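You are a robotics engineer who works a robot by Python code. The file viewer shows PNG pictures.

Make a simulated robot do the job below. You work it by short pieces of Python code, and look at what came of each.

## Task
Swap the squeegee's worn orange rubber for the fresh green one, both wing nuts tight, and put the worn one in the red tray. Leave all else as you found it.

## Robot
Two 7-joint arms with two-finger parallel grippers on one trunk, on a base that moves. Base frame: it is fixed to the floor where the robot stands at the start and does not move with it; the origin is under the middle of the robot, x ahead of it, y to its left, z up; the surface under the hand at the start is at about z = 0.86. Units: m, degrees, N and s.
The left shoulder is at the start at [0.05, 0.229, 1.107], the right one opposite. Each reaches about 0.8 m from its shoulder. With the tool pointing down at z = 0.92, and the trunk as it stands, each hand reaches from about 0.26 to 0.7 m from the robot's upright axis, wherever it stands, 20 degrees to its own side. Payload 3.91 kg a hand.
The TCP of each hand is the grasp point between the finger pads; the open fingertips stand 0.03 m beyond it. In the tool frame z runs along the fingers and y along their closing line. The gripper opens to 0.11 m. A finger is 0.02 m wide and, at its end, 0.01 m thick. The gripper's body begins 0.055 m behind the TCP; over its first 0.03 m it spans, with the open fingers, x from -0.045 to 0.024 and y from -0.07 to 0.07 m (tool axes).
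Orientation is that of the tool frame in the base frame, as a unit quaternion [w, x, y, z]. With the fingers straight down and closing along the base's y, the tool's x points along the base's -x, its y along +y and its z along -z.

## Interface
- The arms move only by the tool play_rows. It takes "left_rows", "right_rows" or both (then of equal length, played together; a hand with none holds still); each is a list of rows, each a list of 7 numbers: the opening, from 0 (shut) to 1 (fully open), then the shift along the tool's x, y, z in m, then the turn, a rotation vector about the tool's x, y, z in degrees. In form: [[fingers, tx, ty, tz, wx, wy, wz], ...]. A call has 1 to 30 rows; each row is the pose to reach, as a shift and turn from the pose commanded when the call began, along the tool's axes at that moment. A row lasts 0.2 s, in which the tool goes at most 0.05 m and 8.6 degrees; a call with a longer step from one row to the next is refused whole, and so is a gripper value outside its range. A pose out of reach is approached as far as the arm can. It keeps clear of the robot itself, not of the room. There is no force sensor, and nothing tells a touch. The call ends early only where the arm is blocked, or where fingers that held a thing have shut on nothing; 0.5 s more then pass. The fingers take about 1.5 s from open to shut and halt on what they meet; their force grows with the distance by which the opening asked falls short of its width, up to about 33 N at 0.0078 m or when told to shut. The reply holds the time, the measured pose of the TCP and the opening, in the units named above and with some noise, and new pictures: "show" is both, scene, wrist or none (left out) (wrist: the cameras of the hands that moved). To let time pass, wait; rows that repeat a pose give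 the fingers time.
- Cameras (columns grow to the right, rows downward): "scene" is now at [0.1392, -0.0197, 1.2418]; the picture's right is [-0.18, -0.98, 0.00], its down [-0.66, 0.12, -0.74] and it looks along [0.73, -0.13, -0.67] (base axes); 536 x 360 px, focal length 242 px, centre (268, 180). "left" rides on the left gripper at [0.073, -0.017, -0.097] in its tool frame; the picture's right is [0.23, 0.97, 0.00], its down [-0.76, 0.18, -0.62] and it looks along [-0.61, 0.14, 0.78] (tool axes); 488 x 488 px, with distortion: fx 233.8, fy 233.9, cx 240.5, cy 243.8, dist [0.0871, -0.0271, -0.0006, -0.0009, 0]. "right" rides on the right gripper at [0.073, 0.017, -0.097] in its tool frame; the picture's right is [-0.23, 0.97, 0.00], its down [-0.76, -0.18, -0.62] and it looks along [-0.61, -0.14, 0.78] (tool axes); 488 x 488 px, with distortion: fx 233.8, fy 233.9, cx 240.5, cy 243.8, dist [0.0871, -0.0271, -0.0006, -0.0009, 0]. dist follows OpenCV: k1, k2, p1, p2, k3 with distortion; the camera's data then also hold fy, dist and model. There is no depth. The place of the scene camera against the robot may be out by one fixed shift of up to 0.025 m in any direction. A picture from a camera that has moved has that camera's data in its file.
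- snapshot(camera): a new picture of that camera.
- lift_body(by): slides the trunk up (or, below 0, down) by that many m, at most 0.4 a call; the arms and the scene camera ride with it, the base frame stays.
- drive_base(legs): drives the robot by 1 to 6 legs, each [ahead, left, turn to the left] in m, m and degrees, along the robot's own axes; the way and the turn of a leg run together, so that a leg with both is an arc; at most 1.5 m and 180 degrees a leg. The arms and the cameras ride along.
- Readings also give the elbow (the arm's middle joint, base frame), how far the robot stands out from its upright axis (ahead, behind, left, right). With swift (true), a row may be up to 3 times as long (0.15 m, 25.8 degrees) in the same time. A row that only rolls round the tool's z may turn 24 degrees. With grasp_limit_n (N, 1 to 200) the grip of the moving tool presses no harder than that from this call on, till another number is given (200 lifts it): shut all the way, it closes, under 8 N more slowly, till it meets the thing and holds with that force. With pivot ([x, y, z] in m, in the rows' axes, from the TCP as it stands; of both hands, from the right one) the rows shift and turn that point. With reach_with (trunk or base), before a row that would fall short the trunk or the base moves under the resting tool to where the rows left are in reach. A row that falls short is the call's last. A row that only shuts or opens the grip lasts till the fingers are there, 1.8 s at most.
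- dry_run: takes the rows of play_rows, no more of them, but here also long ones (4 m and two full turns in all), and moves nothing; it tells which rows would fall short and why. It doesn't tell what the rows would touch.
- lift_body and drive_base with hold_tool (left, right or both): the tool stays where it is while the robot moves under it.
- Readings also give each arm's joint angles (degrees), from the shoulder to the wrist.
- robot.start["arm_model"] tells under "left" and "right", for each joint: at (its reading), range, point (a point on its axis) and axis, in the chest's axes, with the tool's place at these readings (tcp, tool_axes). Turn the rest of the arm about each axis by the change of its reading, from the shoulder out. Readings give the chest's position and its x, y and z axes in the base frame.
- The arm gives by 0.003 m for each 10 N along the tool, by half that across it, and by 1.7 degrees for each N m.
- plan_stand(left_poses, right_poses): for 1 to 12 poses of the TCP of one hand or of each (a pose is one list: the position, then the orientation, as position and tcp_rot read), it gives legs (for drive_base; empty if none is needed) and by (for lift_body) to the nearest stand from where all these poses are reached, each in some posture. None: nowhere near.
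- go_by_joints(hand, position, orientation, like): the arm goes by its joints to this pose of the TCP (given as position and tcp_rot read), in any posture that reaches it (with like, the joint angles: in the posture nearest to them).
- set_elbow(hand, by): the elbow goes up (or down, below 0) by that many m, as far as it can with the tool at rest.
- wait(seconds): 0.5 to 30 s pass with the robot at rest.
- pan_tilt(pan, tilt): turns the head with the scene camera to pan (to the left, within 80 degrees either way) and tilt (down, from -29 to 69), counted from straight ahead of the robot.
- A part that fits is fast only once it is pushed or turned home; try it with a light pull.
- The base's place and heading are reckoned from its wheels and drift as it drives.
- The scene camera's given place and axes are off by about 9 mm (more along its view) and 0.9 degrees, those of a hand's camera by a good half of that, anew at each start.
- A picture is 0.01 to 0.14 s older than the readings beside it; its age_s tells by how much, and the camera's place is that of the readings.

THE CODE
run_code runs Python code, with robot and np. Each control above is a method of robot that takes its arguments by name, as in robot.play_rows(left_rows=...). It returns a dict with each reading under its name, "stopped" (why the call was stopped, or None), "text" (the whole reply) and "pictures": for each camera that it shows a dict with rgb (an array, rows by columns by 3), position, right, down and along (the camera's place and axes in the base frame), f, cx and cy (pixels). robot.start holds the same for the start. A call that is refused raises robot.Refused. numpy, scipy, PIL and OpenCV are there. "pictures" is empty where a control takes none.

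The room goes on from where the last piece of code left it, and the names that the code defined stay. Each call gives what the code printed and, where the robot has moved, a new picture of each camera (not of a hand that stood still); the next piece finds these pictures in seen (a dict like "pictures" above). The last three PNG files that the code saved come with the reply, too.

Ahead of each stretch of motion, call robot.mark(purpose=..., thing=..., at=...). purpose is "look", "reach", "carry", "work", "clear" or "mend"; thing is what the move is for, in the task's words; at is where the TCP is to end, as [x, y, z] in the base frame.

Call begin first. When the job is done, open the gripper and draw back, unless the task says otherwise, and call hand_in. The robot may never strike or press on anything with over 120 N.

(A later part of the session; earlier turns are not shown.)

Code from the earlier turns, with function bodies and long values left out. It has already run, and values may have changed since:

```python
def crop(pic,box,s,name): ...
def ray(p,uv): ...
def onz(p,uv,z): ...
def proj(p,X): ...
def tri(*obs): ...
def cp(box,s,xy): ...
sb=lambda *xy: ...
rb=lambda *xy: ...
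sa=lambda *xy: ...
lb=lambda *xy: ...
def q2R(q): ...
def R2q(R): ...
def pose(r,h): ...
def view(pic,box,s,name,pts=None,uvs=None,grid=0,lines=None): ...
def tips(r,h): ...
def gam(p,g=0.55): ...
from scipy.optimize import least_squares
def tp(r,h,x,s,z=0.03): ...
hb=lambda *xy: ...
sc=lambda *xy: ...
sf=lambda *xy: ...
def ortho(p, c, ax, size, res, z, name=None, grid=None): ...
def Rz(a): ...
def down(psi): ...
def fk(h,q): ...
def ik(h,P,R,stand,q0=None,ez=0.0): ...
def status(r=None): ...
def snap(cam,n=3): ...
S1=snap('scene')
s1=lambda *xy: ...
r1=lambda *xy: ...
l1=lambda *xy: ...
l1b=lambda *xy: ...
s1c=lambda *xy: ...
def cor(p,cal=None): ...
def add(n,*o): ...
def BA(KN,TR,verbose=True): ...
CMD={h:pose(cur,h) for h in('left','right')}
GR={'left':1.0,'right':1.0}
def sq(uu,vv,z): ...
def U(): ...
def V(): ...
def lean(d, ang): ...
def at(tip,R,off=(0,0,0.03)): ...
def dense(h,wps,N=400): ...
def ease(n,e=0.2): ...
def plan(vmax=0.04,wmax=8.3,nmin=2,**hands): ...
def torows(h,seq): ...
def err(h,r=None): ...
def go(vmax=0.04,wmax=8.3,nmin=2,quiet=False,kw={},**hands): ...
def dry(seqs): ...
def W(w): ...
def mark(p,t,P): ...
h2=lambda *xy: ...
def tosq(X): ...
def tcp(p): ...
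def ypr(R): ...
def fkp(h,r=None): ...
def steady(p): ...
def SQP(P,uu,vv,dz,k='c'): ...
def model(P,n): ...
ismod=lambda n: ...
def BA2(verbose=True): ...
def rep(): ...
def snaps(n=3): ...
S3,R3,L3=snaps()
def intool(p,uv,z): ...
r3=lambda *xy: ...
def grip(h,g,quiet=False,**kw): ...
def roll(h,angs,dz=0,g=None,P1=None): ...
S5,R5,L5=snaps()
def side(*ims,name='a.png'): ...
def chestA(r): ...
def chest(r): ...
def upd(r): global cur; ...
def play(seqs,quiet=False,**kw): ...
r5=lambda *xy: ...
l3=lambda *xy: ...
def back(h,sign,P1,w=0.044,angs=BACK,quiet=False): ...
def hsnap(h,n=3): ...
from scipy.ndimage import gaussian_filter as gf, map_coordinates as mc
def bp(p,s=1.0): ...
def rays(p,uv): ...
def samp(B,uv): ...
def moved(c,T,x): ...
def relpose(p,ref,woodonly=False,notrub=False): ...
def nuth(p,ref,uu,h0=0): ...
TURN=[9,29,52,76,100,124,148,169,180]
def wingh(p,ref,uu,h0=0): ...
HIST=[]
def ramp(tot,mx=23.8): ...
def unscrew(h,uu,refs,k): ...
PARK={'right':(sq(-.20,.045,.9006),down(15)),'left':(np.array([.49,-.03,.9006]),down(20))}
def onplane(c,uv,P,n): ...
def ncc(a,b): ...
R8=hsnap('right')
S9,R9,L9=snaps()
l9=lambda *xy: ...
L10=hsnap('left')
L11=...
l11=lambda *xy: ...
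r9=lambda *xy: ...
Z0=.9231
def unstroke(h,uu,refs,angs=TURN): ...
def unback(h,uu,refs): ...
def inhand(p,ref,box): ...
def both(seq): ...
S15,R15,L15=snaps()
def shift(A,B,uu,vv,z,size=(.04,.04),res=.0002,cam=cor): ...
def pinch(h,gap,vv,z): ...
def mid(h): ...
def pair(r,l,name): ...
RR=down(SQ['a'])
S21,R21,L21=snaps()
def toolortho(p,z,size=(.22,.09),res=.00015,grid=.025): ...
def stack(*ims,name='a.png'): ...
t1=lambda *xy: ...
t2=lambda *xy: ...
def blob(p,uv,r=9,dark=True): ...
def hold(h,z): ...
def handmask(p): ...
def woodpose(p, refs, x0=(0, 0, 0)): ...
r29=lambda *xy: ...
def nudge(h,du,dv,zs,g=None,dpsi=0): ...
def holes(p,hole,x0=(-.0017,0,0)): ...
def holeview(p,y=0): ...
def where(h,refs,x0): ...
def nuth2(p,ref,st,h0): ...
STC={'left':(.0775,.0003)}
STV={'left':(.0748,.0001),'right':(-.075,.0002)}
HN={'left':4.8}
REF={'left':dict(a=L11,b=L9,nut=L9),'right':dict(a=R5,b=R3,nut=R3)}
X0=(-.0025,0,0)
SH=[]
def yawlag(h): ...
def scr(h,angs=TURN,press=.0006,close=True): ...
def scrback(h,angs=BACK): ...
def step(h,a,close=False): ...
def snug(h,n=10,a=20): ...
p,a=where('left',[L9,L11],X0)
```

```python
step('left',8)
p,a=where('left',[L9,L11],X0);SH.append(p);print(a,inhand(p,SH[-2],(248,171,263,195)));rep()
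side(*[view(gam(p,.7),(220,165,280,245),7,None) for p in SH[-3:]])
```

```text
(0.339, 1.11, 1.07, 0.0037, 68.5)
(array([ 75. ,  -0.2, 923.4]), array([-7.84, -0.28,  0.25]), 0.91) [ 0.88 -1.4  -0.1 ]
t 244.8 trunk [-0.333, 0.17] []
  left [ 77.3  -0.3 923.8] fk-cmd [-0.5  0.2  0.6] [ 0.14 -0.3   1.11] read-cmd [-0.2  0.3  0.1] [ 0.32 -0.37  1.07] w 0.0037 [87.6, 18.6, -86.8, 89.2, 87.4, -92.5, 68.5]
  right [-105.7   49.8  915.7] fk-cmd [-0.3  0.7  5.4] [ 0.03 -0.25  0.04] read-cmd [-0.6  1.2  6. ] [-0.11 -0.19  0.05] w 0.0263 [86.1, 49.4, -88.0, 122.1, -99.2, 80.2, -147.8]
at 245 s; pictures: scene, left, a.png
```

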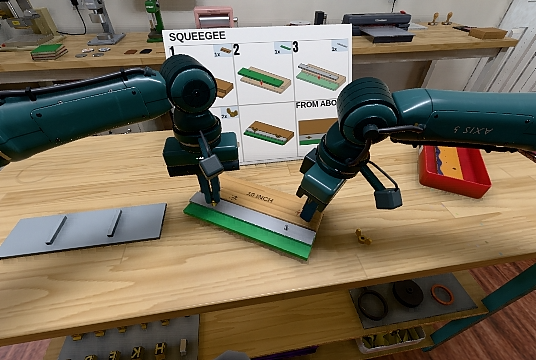

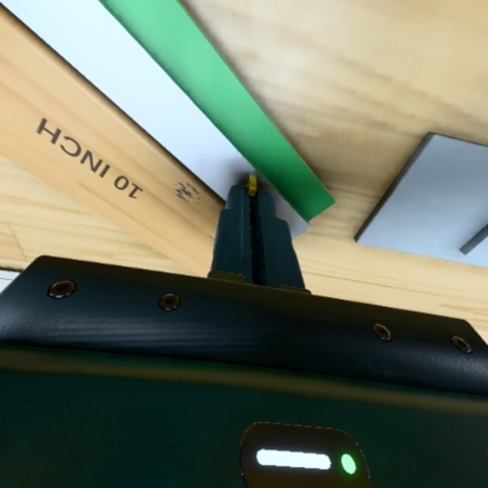

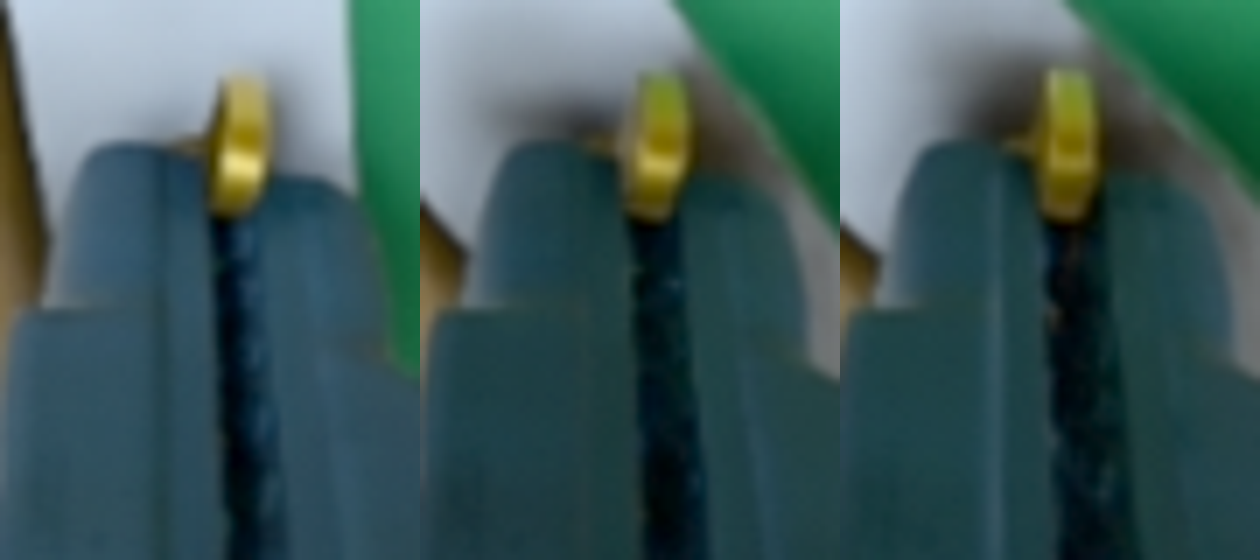

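```python
step('left',9)
p,a=where('left',[L9,L11],X0);SH.append(p);print(a)
def wingang(p,st):
    c=sq(*st,0)[:2];im=ortho(p['vis'],c,ypr(p['vtcp'][1])[0],(.05,.05),.0001,.898).astype(float)
    y=np.clip((np.minimum(im[...,0]*1.3,im[...,1])-im[...,2])-25,0,40);jj,ii=np.mgrid[-250:250,-250:250]+.5;k=(ii<-135)&(ii>-175)&(abs(jj)<90)
    return round(float(ypr(p['vtcp'][1])[0]+np.degrees(np.arctan2((y*jj)[k].sum(),-(y*ii)[k].sum()))),1)
print([wingang(q,STV['left']) for q in SH[-4:]])
side(*[view(gam(p,.7),(220,165,280,245),7,None) for p in SH[-3:]])
```

```text
(0.314, 1.21, 1.08, 0.0052, 59.4)
(array([ 75. ,  -0.3, 923.3]), array([-16.77,  -0.15,   0.19]), 0.89)
[30.3, 0.9, -3.0, -8.6]
at 245 s; pictures: scene, left, a.png
```

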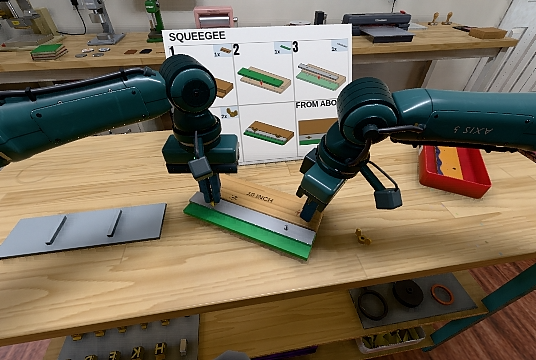

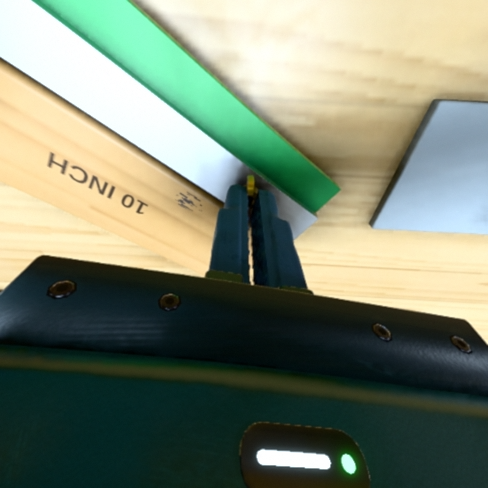

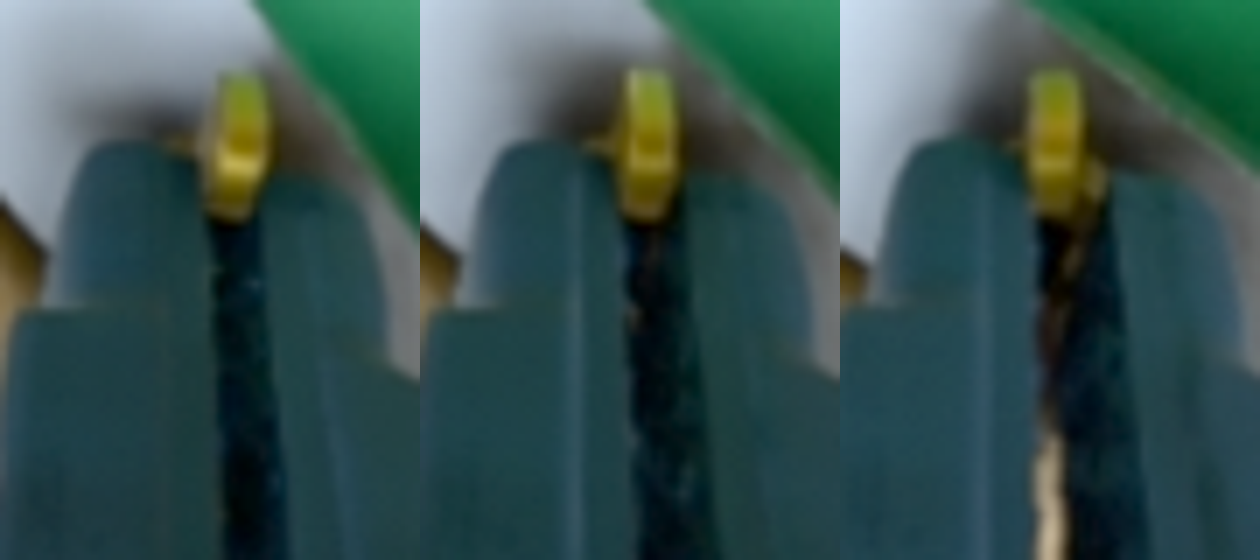

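```python
def studoff(p,st=None,zt=.033):
    # offset of the stud's top inside the nut's bore, along the view direction (mm)
    im=toolortho(p,zt,(.02,.02),.00004,None).astype(float);Y=im[...,0]*.5+im[...,1]*.5-im[...,2];Bl=im[...,2]
    def circ(I,c,r0,r1,sg,angs):
        for it in range(3):
            pts=[]
            for a in np.radians(angs):
                rr=np.arange(r0,r1);pr=mc(I,[c[1]+rr*np.sin(a),c[0]+rr*np.cos(a)],order=1);g=sg*np.gradient(gf(pr,5));k=np.argmax(g);pts.append((c[0]+rr[k]*np.cos(a),c[1]+rr[k]*np.sin(a)))
            pts=np.array(pts);s=least_squares(lambda x:np.hypot(*(pts-x[:2]).T)-x[2],[c[0],c[1],(r0+r1)/2],loss='soft_l1',f_scale=2).x;c=s[:2]
        return s
    k=gf(Y,35)[180:320,180:320];j,i=np.unravel_index(k.argmin(),k.shape);c=(i+180,j+180)
    A=[a for a in range(0,360,6) if not 140<a<220]
    h=circ(Y,c,55,110,1,A);s=circ(Bl,h[:2],15,85,-1,A);return np.round((s[:2]-h[:2])*.04,2),round(h[2]*.04,2),round(s[2]*.04,2)
LO=[p for p in HIST if p['cam']=='left' and p['rd']['left_grip_width']>.02]
for n,p in enumerate([L9]+LO[:5]): print('off',n*.5,studoff(p))
SO=[p for p in SH if p['rd']['left_grip_width']>.02]
for n,p in enumerate(SO[::-1][:5]): print('on',.5+n*.5,studoff(p))
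print(woodpose(L10,[L9]));L10['h']=0
SG=[p for p in SH if p['rd']['left_grip_width']<.01][:8]
print([wingh(p,L10,.075,4-.5*i) for i,p in enumerate(SG)])
```

```text
off 0.0 (array([ 0.01, -0.01]), np.float64(2.86), np.float64(2.12))
off 0.5 (array([-0.16,  0.04]), np.float64(2.89), np.float64(2.12))
off 1.0 (array([-0.1 ,  0.15]), np.float64(2.88), np.float64(2.13))
off 1.5 (array([-0.37,  0.06]), np.float64(2.83), np.float64(2.07))
off 2.0 (array([-0.61,  0.22]), np.float64(2.84), np.float64(2.03))
off 2.5 (array([-0.77,  0.22]), np.float64(2.94), np.float64(2.01))
on 0.5 (array([-0.08, -0.02]), np.float64(2.82), np.float64(2.1))
on 1.0 (array([-0.11,  0.12]), np.float64(2.89), np.float64(2.06))
on 1.5 (array([-0.32,  0.15]), np.float64(2.91), np.float64(2.04))
on 2.0 (array([-0.42,  0.11]), np.float64(2.97), np.float64(2.0))
on 2.5 (array([-0.64,  0.2 ]), np.float64(2.9), np.float64(1.87))
(array([ 75.1,   0.3, 925. ]), array([-130.85,    0.23,    0.17]), 0.97)
[(4.15, 0.98), (3.5, 0.98), (2.9, 0.97), (3.15, 0.96), (2.1, 0.99), (1.7, 0.98), (1.15, 0.99), (0.45, 0.99)]
at 245 s; pictures: none, as the robot has not moved
```

```python
obs=[(cor(R8),cp((195,160),8,(321,361))),(cor(R21),blob(R21,(213.5,125),6)),(cor(R15),(85,85))]
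NR,e=tri(*obs);print(NR,e,R8['tcp'][0])
RP=PARK['right'][1];PR_=np.array([NR[0],NR[1],NR[2]+.033]);assert np.linalg.norm(PR_-PARK['right'][0])<.005
mark('clear','left wing nut',CMD['left'][0]+[0,0,.02])
grip('left',W(.03),True);L44=hsnap('left')
mark('reach','right wing nut',PR_)
go(vmax=.025,left=[(CMD['left'][0]+[0,0,.017],Rz(-4)@CMD['left'][1],W(.03)),(sq(.092,.022,.946),lean(U(),5)@down(-80),W(.03)),hold('left',.903),hold('left',.881)],
   right=[hold('right',.897),(PR_+[0,0,.03]+U()*.02,lean(-U(),2)@down(19),W(.026)),(PR_+[0,0,.008],RP,W(.026))])
S45,R45,L45=snaps();uv=proj(cor(R45),NR)
side(view(gam(L44,.7),(220,165,280,245),9,None),view(gam(R45,.7),(205,160,265,240),9,None,uvs=[uv]))
side(*[view(gam(p,.8),(125,185,205,265),9,None) for p in(L3,L45)],name='b.png')
```

```text
[ 0.4215 -0.3535  0.867 ] [array([-0.3,  0.1]), array([ 0.2, -0.1]), array([0.1, 0.2])] [ 0.4211 -0.3533  0.8996]
t 250.5 trunk [-0.333, 0.17] []
  left [110.5  49.5 915.3] fk-cmd [-0.2  0.5  4.9] [ 0.02 -0.04 -0.08] read-cmd [1.3 0.2 5.7] [ 0.03 -0.01 -0.1 ] w 0.0304 [83.3, 14.8, -81.0, 67.8, 92.7, -90.7, -72.5]
  right [-200.7   45.8  907.4] fk-cmd [-0.5  0.1 -0.5] [-0.24 -0.18 -0.18] read-cmd [-0.9 -0.6 -0.3] [-0.33 -0.16 -0.18] w 0.0262 [87.0, 61.0, -90.3, 129.2, -93.2, 88.8, -132.6]
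at 250 s; pictures: scene, right, left, a.png, b.png
```

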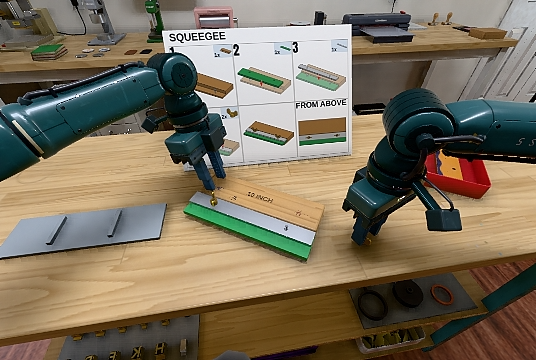

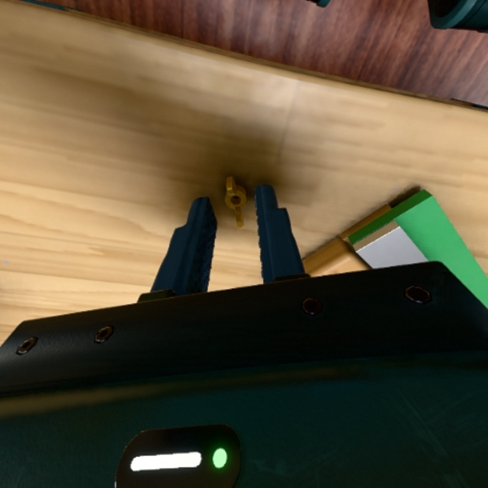

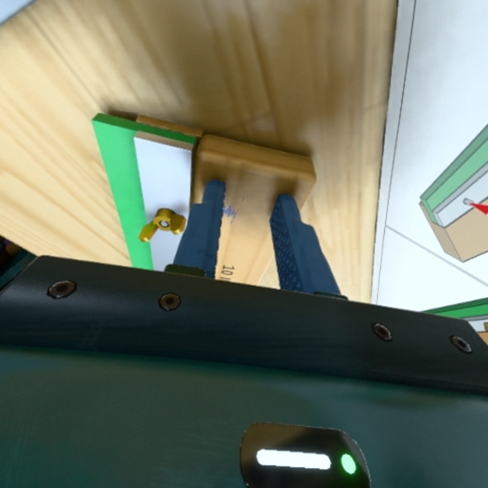

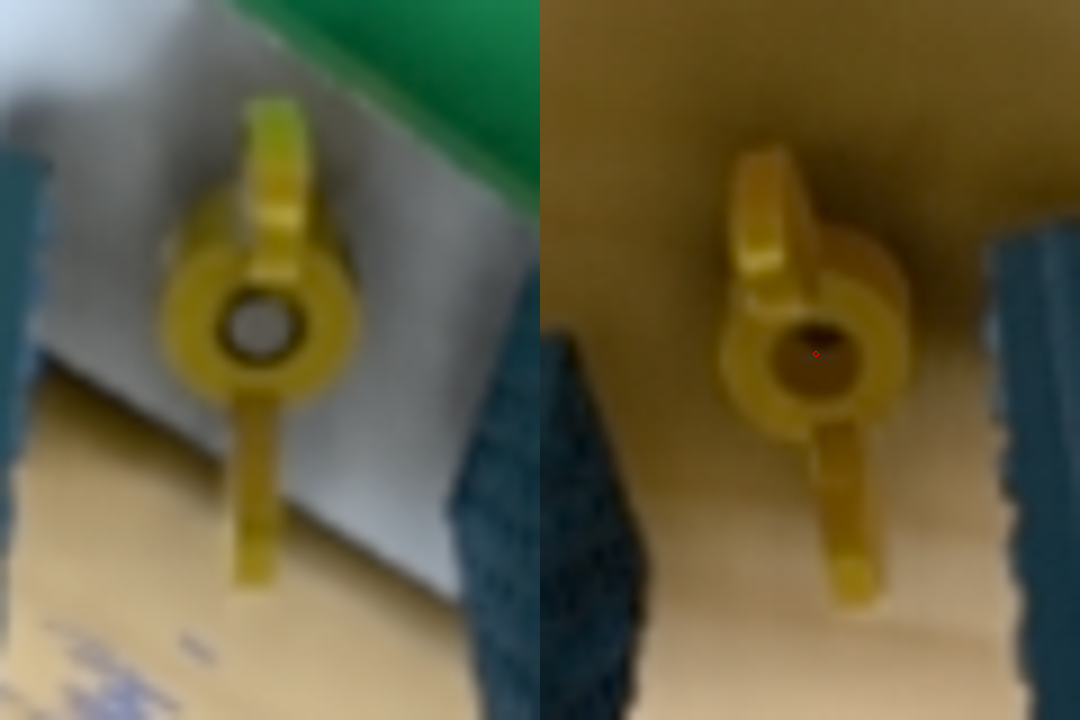

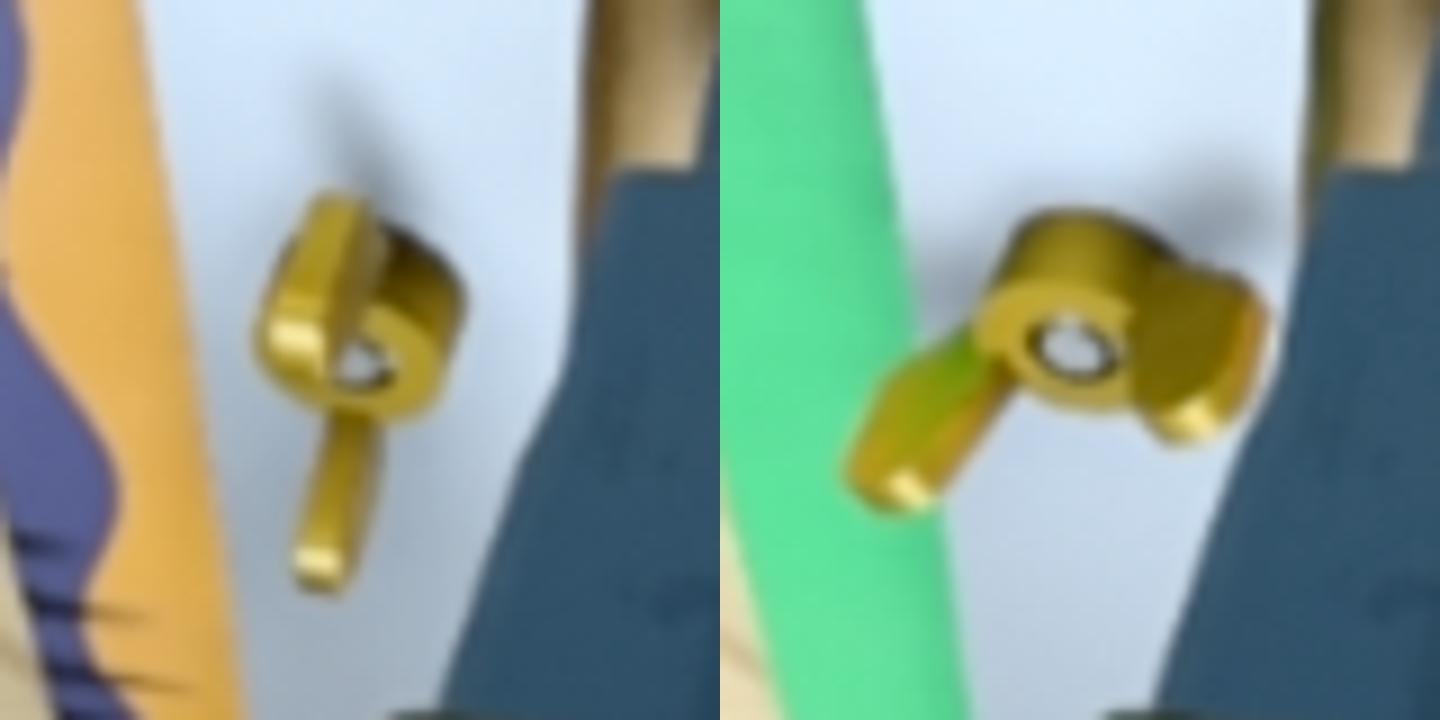

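```python
print(studoff(L44))
NR2=onz(cor(R45),cp((205,160),9,(276,361)),NR[2]);d=NR2-R45['tcp'][0];P=CMD['right'][0]+d;P[2]=.9001;print(d)
play({'right':[(P+[0,0,z],RP,W(.024)) for z in(.003,0)]+[(P,RP,0)]})
RG_=[p for p in HIST if p['cam']=='right' and p['rd']['right_grip_width']<.004];RE=RG_[-2]
PS=sq(-.0725,.0002,.935)
if cur['right_grip_width']<.004 and cur['right_grip_width']>.0015:
    mark('carry','right wing nut',[PS[0],PS[1],.927])
    go(vmax=.03,right=[(P+[0,0,.028]+U()*.006,down(17),0),(sq(-.11,.012,.947),down(40),0),(PS+[0,0,.004],down(48),0),(PS,RR,0)])
    for q in RG_[-4:]: print(woodpose(q,[R5]),inhand(q,RE,(222,173,238,197)))
    R46,a=where('right',[R5],X0);print(a,tosq(R46['tcp'][0]),inhand(R46,RE,(222,173,238,197)))
    side(*[view(gam(q,.7),(207,165,257,235),11,None) for q in (R46,RE)])
```

```text
(array([0.11, 0.02]), np.float64(3.07), np.float64(1.93))
[ 0.0012 -0.     -0.0404]
t 251.7 trunk [-0.333, 0.17] []
  left [110.5  49.6 915.2] fk-cmd [-0.1  0.5  4.8] [ 0.01 -0.06 -0.18] read-cmd [1.4 0.1 5.7] [-0.07 -0.06 -0.09] w 0.0305 [83.3, 14.8, -81.0, 67.8, 92.7, -90.7, -72.6]
  right [-201.    45.9  900.3] fk-cmd [-1.8 -0.2  0.2] [-0.24 -0.12 -0.13] read-cmd [-1.8 -0.8  0.6] [-0.33 -0.16 -0.18] w 0.0027 [86.1, 61.0, -90.8, 129.1, -94.3, 88.1, -132.7]
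t 253.7 trunk [-0.333, 0.17] []
  left [110.3  49.7 915.5] fk-cmd [-0.2  0.3  5.2] [-0.07 -0.03 -0.2 ] read-cmd [1.4 0.1 5.7] [-0.07 -0.06 -0.09] w 0.0305 [83.4, 14.8, -80.9, 67.8, 92.8, -90.8, -72.6]
  right [-72.4   1.1 935.7] fk-cmd [ 0.8 -0.5  0.7] [-0.07 -0.03 -0.1 ] read-cmd [ 0.8 -1.1  0.6] [-0.05  0.1   0.03] w 0.0026 [90.6, 33.3, -88.3, 114.6, -88.7, 91.7, -153.5]
(array([-74.9,   0.1, 926.2]), array([49.14, -0.09, -0.12]), 0.99) [ 0.99 -0.   -0.2 ]
(array([-75.2,   0.1, 927.3]), array([48.7 ,  0.24, -0.04]), 0.99) [0.99 0.2  0.  ]
(array([-75. ,   0.2, 927.2]), array([48.91,  0.1 ,  0.02]), 0.99) [ 1. -0.  0.]
(array([-75. ,  -0.3, 929.9]), array([48.89, -0.  , -0.12]), 0.99) [0.97 0.2  0.1 ]
(array([-75.3,   0.5, 936.1]), array([48.77,  0.04, -0.05]), 0.99) [-72.3   0.9 935.8] [0.95 0.6  0.5 ]
at 254 s; pictures: scene, right, a.png
```

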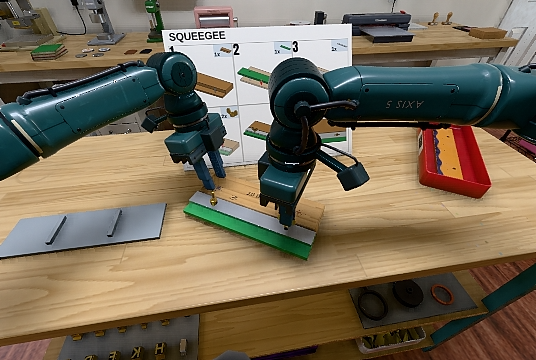

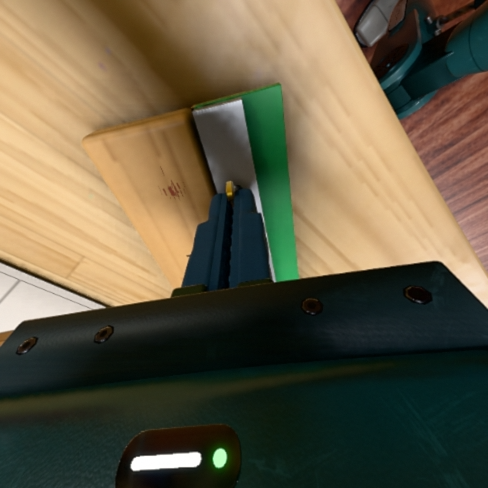

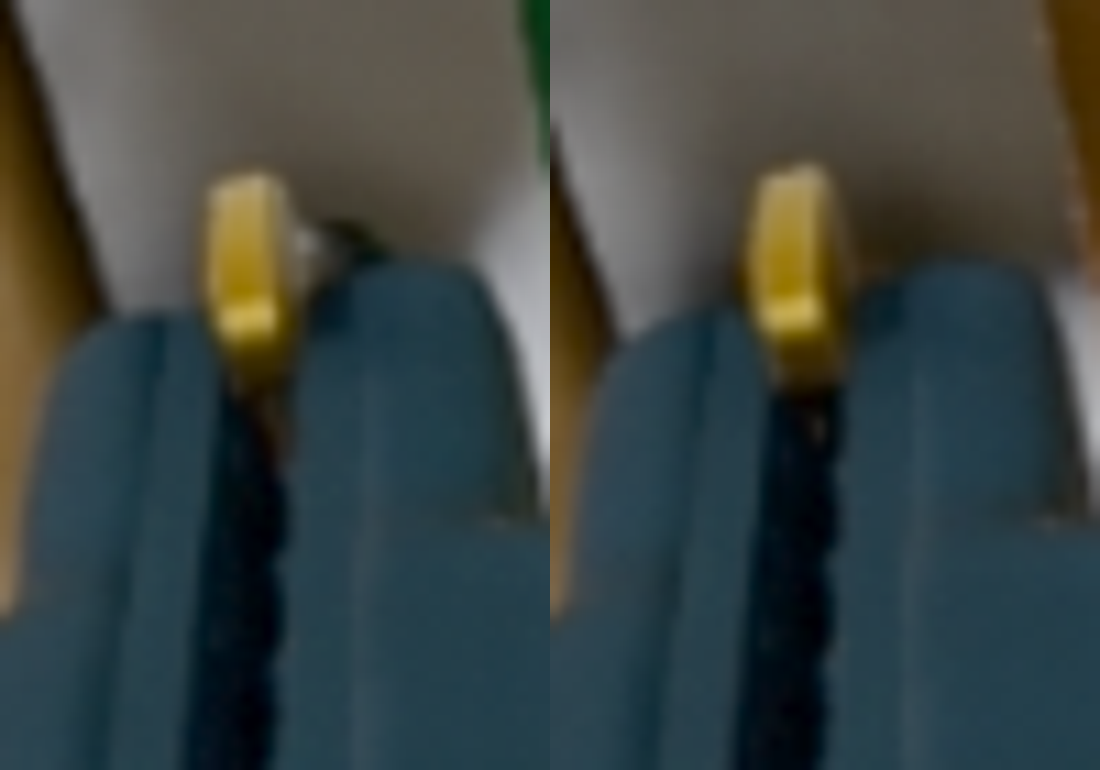

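```python
play({'right':nudge('right',.0001,-.0002,(.9325,.9305,.928,.926))})
R47,a=where('right',[R5],X0);print(a,tosq(R47['tcp'][0]),inhand(R47,R46,(222,173,238,197)))
STC['right']=(-.0724,.0001);HN['right']=4.5
if a[0][2]<928.8 and abs(inhand(R47,R46,(222,173,238,197))[2])<.8:
    mark('work','right wing nut',sq(*STC['right'],Z0))
    scr('right',ramp(180,18),press=.0012,close=False);x=scrback('right')
    SH[-1]['h']=4.0;REF['right']['nut']=SH[-1]
    if abs(x-4)<1.2:
        for i in range(3):
            scr('right')
            if cur['right_grip_width']>.004 or abs(yawlag('right'))>.8: print('RESIST');break
            x=scrback('right')
            if abs(x-HN['right'])>.65: print('HEIGHT');break
    side(*[view(gam(p,.7),(205,165,265,245),7,None) for p in SH[-4:]])
```

```text
t 254.7 trunk [-0.333, 0.17] []
  left [110.4  49.6 915.8] fk-cmd [-0.2  0.4  5.5] [-0.01 -0.14 -0.19] read-cmd [1.4 0.1 5.7] [-0.07 -0.06 -0.09] w 0.0304 [83.4, 14.8, -80.9, 67.8, 92.7, -90.8, -72.6]
  right [-72.7  -0.3 928.2] fk-cmd [-0.4 -0.   2.2] [-0.1   0.1  -0.23] read-cmd [ 0.8 -0.8  1.8] [-0.05  0.1  -0.13] w 0.0026 [89.8, 33.2, -88.9, 114.7, -89.6, 91.1, -153.2]
(array([-75.9,   0.2, 928.5]), array([48.77,  0.14,  0.03]), 0.99) [-72.7  -0.1 928.3] [ 0.99 -0.2  -0.1 ]
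4.0 end (array([-74. ,   0.1, 927.6]), array([-130.84,    0.38,    0.35]), 1.0) cmd 925.9 fk [-71.1  -0.6 927.5] w 0.0026 yawlag 0.07
    open (array([-76.8,   0.3, 927.4]), array([49.44, -0.06, -0.21]), 0.99) nut (3.8, 0.89)
3.5 end (array([-73.7,   0.1, 927. ]), array([-131.27,    0.14,    0.33]), 1.0) cmd 926.0 fk [-71.7   0.3 926.7] w 0.0023 yawlag -0.14
    open (array([-76.1,   0.2, 927.3]), array([49.03,  0.02, -0.11]), 0.98) nut (3.7, 0.97)
3.0 end (array([-73.9,   0.1, 926. ]), array([-131.3 ,    0.03,    0.29]), 1.0) cmd 925.5 fk [-71.8   0.6 925.8] w 0.0027 yawlag -0.33
    open (array([-75.9,  -1. , 926.6]), array([48.78, -0.01, -0.11]), 0.99) nut (3.25, 0.93)
2.5 end (array([-74.8,   0.1, 925.8]), array([-131.29,   -0.12,    0.22]), 1.0) cmd 925.0 fk [-72.5   0.5 925.8] w 0.0024 yawlag -0.33
    open (array([-76.2,  -0.8, 925.4]), array([48.88, -0.2 , -0.25]), 0.98) nut (2.8, 0.93)
at 279 s; pictures: scene, right, a.png
```

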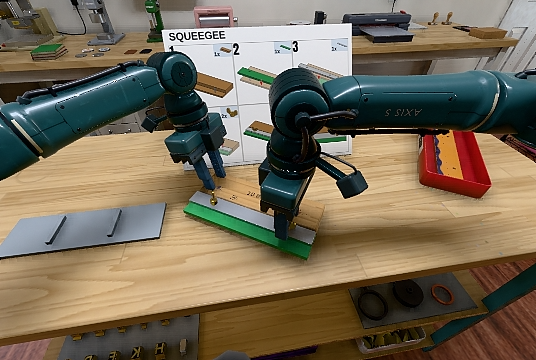

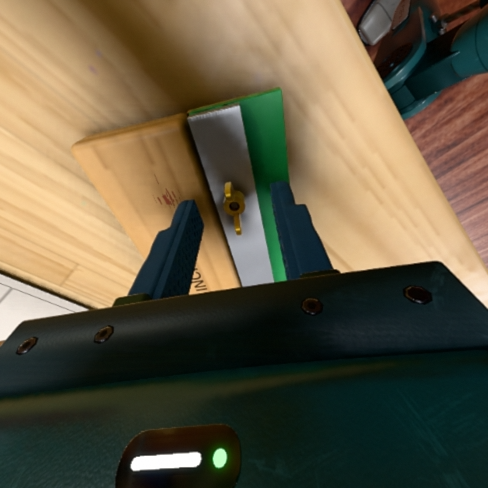

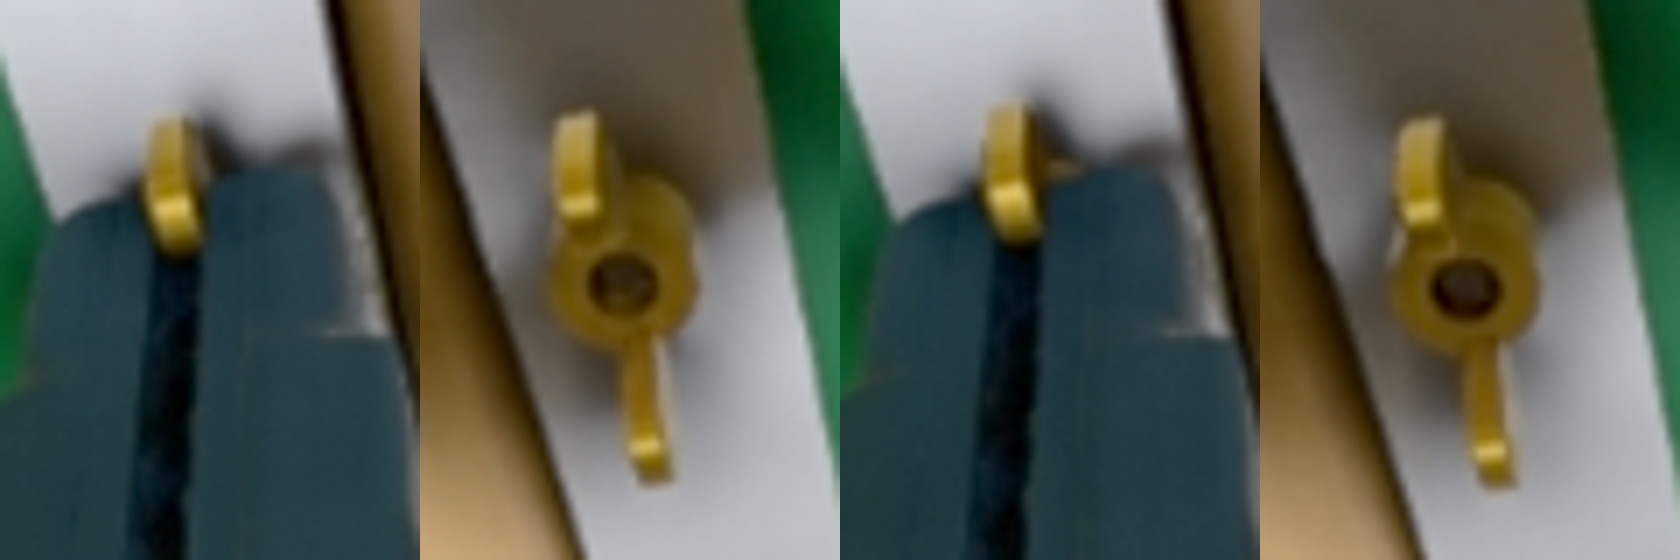

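```python
STC['right']=(-.0715,.0005);Z0=.9234
def scr(h,angs=TURN,press=.0006,close=True):
    P0=sq(*STC[h],Z0+HN[h]/1000);HN[h]-=angs[-1]/360;P1=sq(*STC[h],Z0+HN[h]/1000-press);R=CMD[h][1]
    play({h:([(P0,R,0)] if close else [])+[(P0+(P1-P0)*a/angs[-1],Rz(-a)@R,0) for a in angs]} if np.linalg.norm(P0-CMD[h][0])<1e-5 else {h:[(CMD[h][0],R,0)]+[(P0+(P1-P0)*a/angs[-1],Rz(-a)@R,0) for a in angs]},True)
    p,a=where(h,[REF[h]['b']],X0);SH.append(p)
    print(round(HN[h],2),'end',a,'cmd',round(CMD[h][0][2]*1000,1),'fk',tosq(fkp(h)[0]),'w',cur[h+'_grip_width'],'yawlag',round(yawlag(h),2))
for i in range(4):
    scr('right')
    if cur['right_grip_width']>.0036 or yawlag('right')>.8: print('RESIST');break
    x=scrback('right')
    if abs(x-HN['right'])>.8: print('HEIGHT');break
else:
    step('right',20,True);step('right',15)
side(*[view(gam(p,.7),(205,165,265,245),7,None) for p in SH[-4:]])
```

```text
2.0 end (array([-74.4,   0.2, 925.2]), array([-131.11,   -0.13,   -0.09]), 1.0) cmd 924.8 fk [-72.3   0.1 925.2] w 0.0025 yawlag -0.04
    open (array([-75.3,  -0.2, 925.5]), array([49.19, -0.28, -0.04]), 0.99) nut (2.05, 0.97)
1.5 end (array([-74.6,   0.2, 925.2]), array([-130.98,   -0.04,   -0.03]), 1.0) cmd 924.3 fk [-72.8   0.5 925. ] w 0.0025 yawlag -0.05
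    open (array([-75.1,   0.4, 925.5]), array([49.06, -0.13, -0.15]), 0.98) nut (1.45, 0.98)
1.0 end (array([-74.8,   0.1, 924.5]), array([-131.17,   -0.23,   -0.09]), 1.0) cmd 923.8 fk [-72.3   0.2 924.6] w 0.0025 yawlag -0.05
    open (array([-74.9,   0.9, 924.6]), array([49.33,  0.02, -0.1 ]), 0.99) nut (1.05, 0.98)
0.5 end (array([-74.8,   0.1, 923.3]), array([-131.06,   -0.02,    0.1 ]), 1.0) cmd 923.3 fk [-72.4   0.9 923.7] w 0.0027 yawlag 0.06
    open (array([-74.9,   0.7, 924.1]), array([49.02, -0.26,  0.02]), 0.99) nut (0.6, 0.98)
(np.float64(0.444), 0.18, 0.28, 0.0027, -133.8)
(np.float64(0.403), 0.57, 0.58, 0.0027, -119.2)
at 306 s; pictures: scene, right, a.png
```

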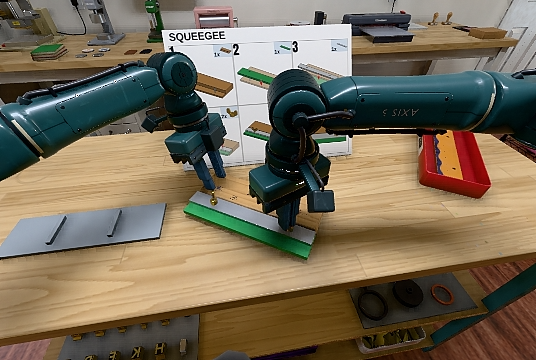

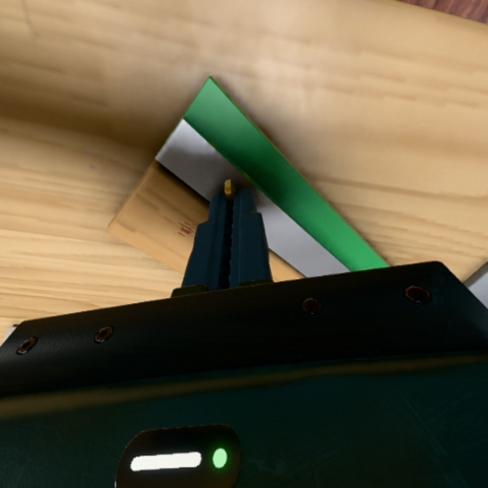

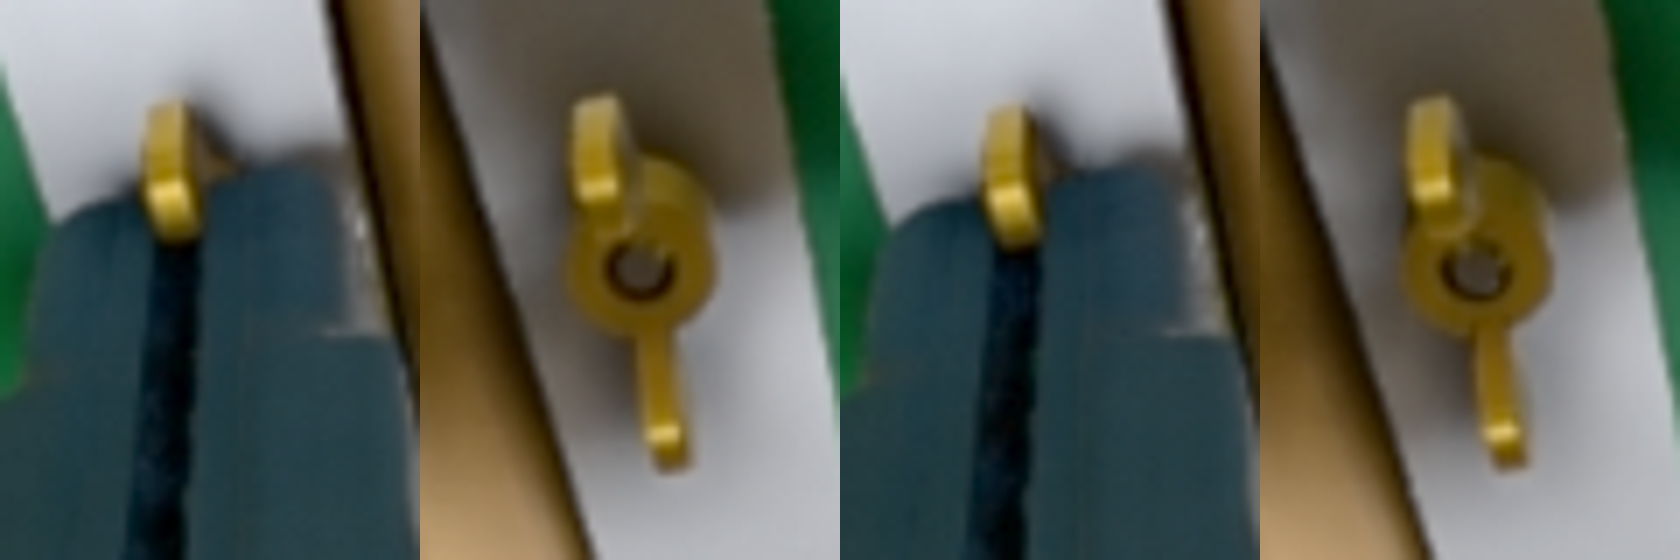

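```python
r=step('right',20)
for i in range(4):
    if r[3]>.0044: break
    r=step('right',10)
p,a=where('right',[R5,R3],X0);SH.append(p);print(a,wingang(p,STV['right']));rep()
view(gam(p,.7),(205,165,265,245),8,'a.png')
```

```text
(np.float64(0.347), 1.07, 0.94, 0.0032, -99.6)
(np.float64(0.319), 1.17, 1.17, 0.0042, -89.8)
(np.float64(0.292), 1.06, 1.03, 0.0066, -79.5)
(array([-74.9,   0.7, 923. ]), array([-24.72,  -0.13,  -0.11]), 0.7) -14.9
t 307.8 trunk [-0.333, 0.17] []
  left [110.3  50.  915.8] fk-cmd [ 0.  -0.   5.5] [-0.16 -0.1  -0.27] read-cmd [ 1.5 -0.3  5.7] [-0.08 -0.07 -0.19] w 0.0302 [83.4, 14.8, -80.9, 67.8, 92.8, -90.7, -72.7]
  right [-72.1   0.6 923.5] fk-cmd [-0.3 -0.5  0.1] [-0.17 -0.08  1.06] read-cmd [0.2 0.1 0. ] [-0.14 -0.09  1.03] w 0.0066 [89.0, 33.2, -88.9, 114.7, -90.6, 91.0, -79.5]
at 308 s; pictures: scene, right, a.png
```

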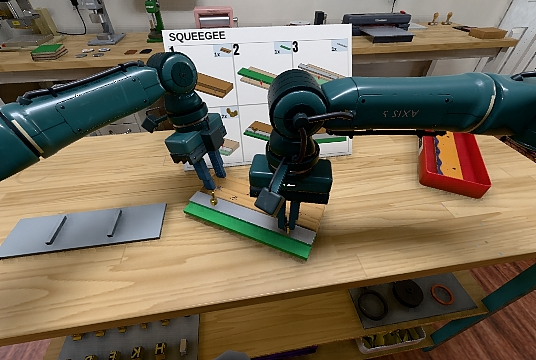

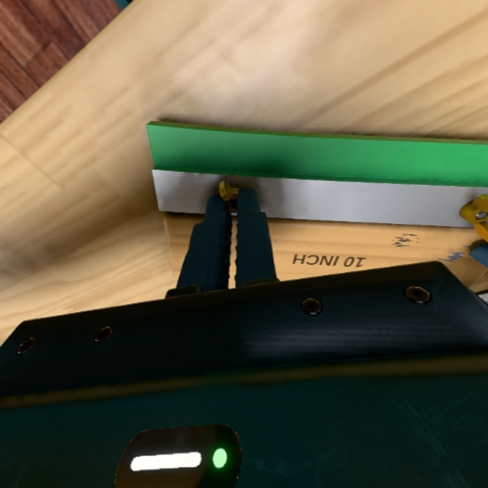

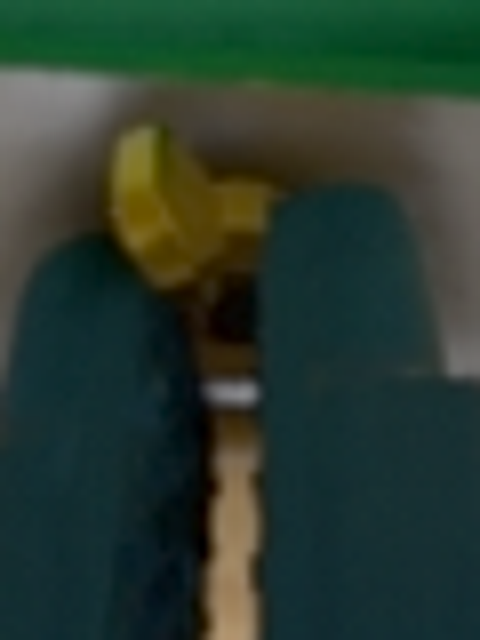

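```python
def wing2(p,z=.0245):
    return toolortho(p,z,(.05,.05),.0001,.01)
LG=[q for q in SH if q['cam']=='left'][-4:]
stack(np.concatenate([wing2(gam(q,.7)) for q in LG[1:]],1),np.concatenate([wing2(gam(q,.7)) for q in (L44,SO[-1],SH[-1])],1))
print([ypr(q['tcp'][1])[0].round(1) for q in LG[1:]+[L44,SO[-1],SH[-1]]])
L48=hsnap('left');side(*[view(gam(p,.8),(125,185,205,265),7,None) for p in(L45,L48)],name='b.png')
```

```text
[np.float64(0.1), np.float64(-8.0), np.float64(-16.9), np.float64(-18.0), np.float64(48.9), np.float64(-25.0)]
at 308 s; pictures: a.png, b.png
```

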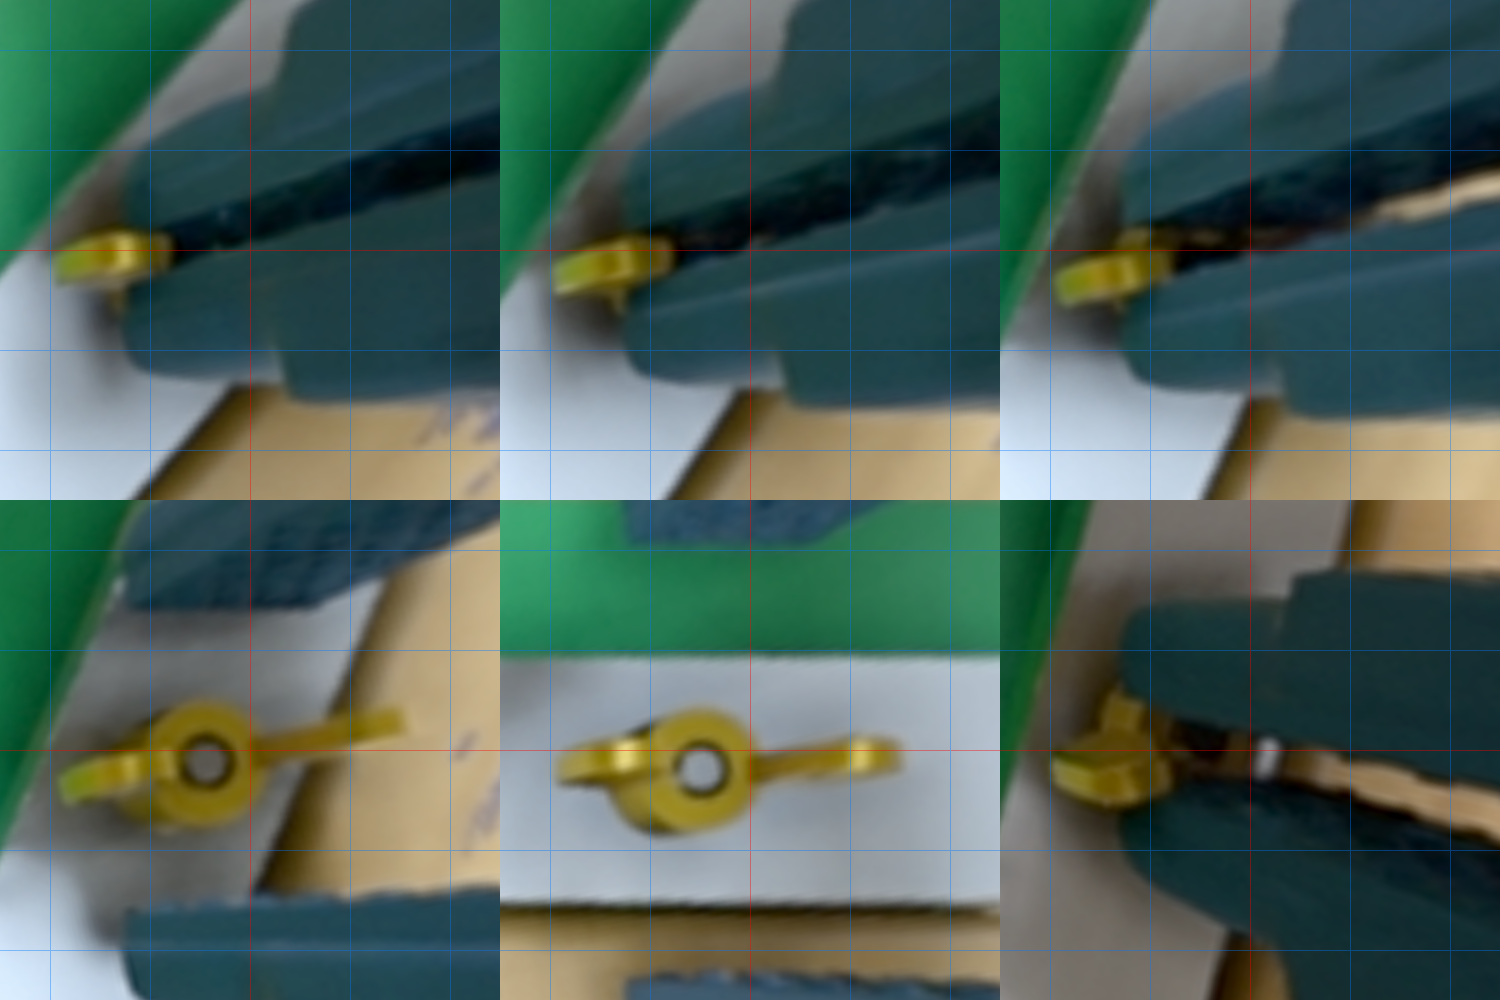

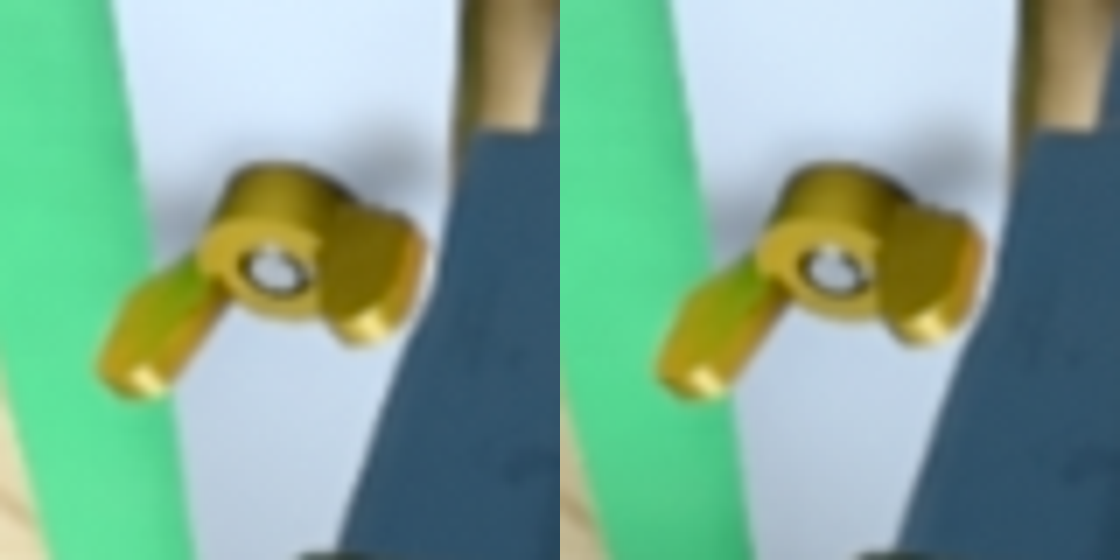

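```python
PRt=np.array([.40,-.40,1.03]);PLt=np.array([.52,.08,1.04])
mark('clear','squeegee',PRt)
grip('right',W(.036),True);R49=hsnap('right');print(studoff(R49),studoff(R3),ypr(R49['tcp'][1]))
side(wing2(gam(R49,.7)),wing2(gam(R3,.7)),name='b.png')
go(vmax=.04,right=[(CMD['right'][0]+[0,0,.03],CMD['right'][1],W(.045)),(PRt,down(-15),1.0)],left=[hold('left',.925),(PLt,down(-95),1.0)])
S50,R50,L50=snaps()
view(gam(S50,.85),(170,160,340,270),8,'a.png')
stack(*[ortho(cor(p),(0.58,-0.25),-90,(1.3,0.5),0.001,0.868,None,0.1) for p in(S1,S50)],name='c.png')
```

```text
(array([0.01, 0.01]), np.float64(3.18), np.float64(1.93)) (array([-0.05,  0.  ]), np.float64(3.08), np.float64(1.86)) [-26.0853  -0.1636  -0.0881]
t 311.0 trunk [-0.333, 0.17] []
  left [ 190.5 -165.1 1040.7] fk-cmd [-0.7  0.   0.7] [-0.03 -0.05  0.11] read-cmd [-0.3 -1.3  0.6] [-0.08 -0.08 -0.11] w 0.1099 [100.4, 53.8, -80.1, 113.4, 103.2, -104.1, -27.1]
  right [-250.    59.8 1030. ] fk-cmd [-0.8  0.2 -0. ] [ 0.25  0.15 -0.24] read-cmd [-0.5 -1.  -0.2] [ 0.24  0.08 -0.29] w 0.1083 [97.8, 69.4, -75.5, 128.1, -73.7, 105.1, -109.5]
at 311 s; pictures: scene, right, left, b.png, a.png, c.png
```

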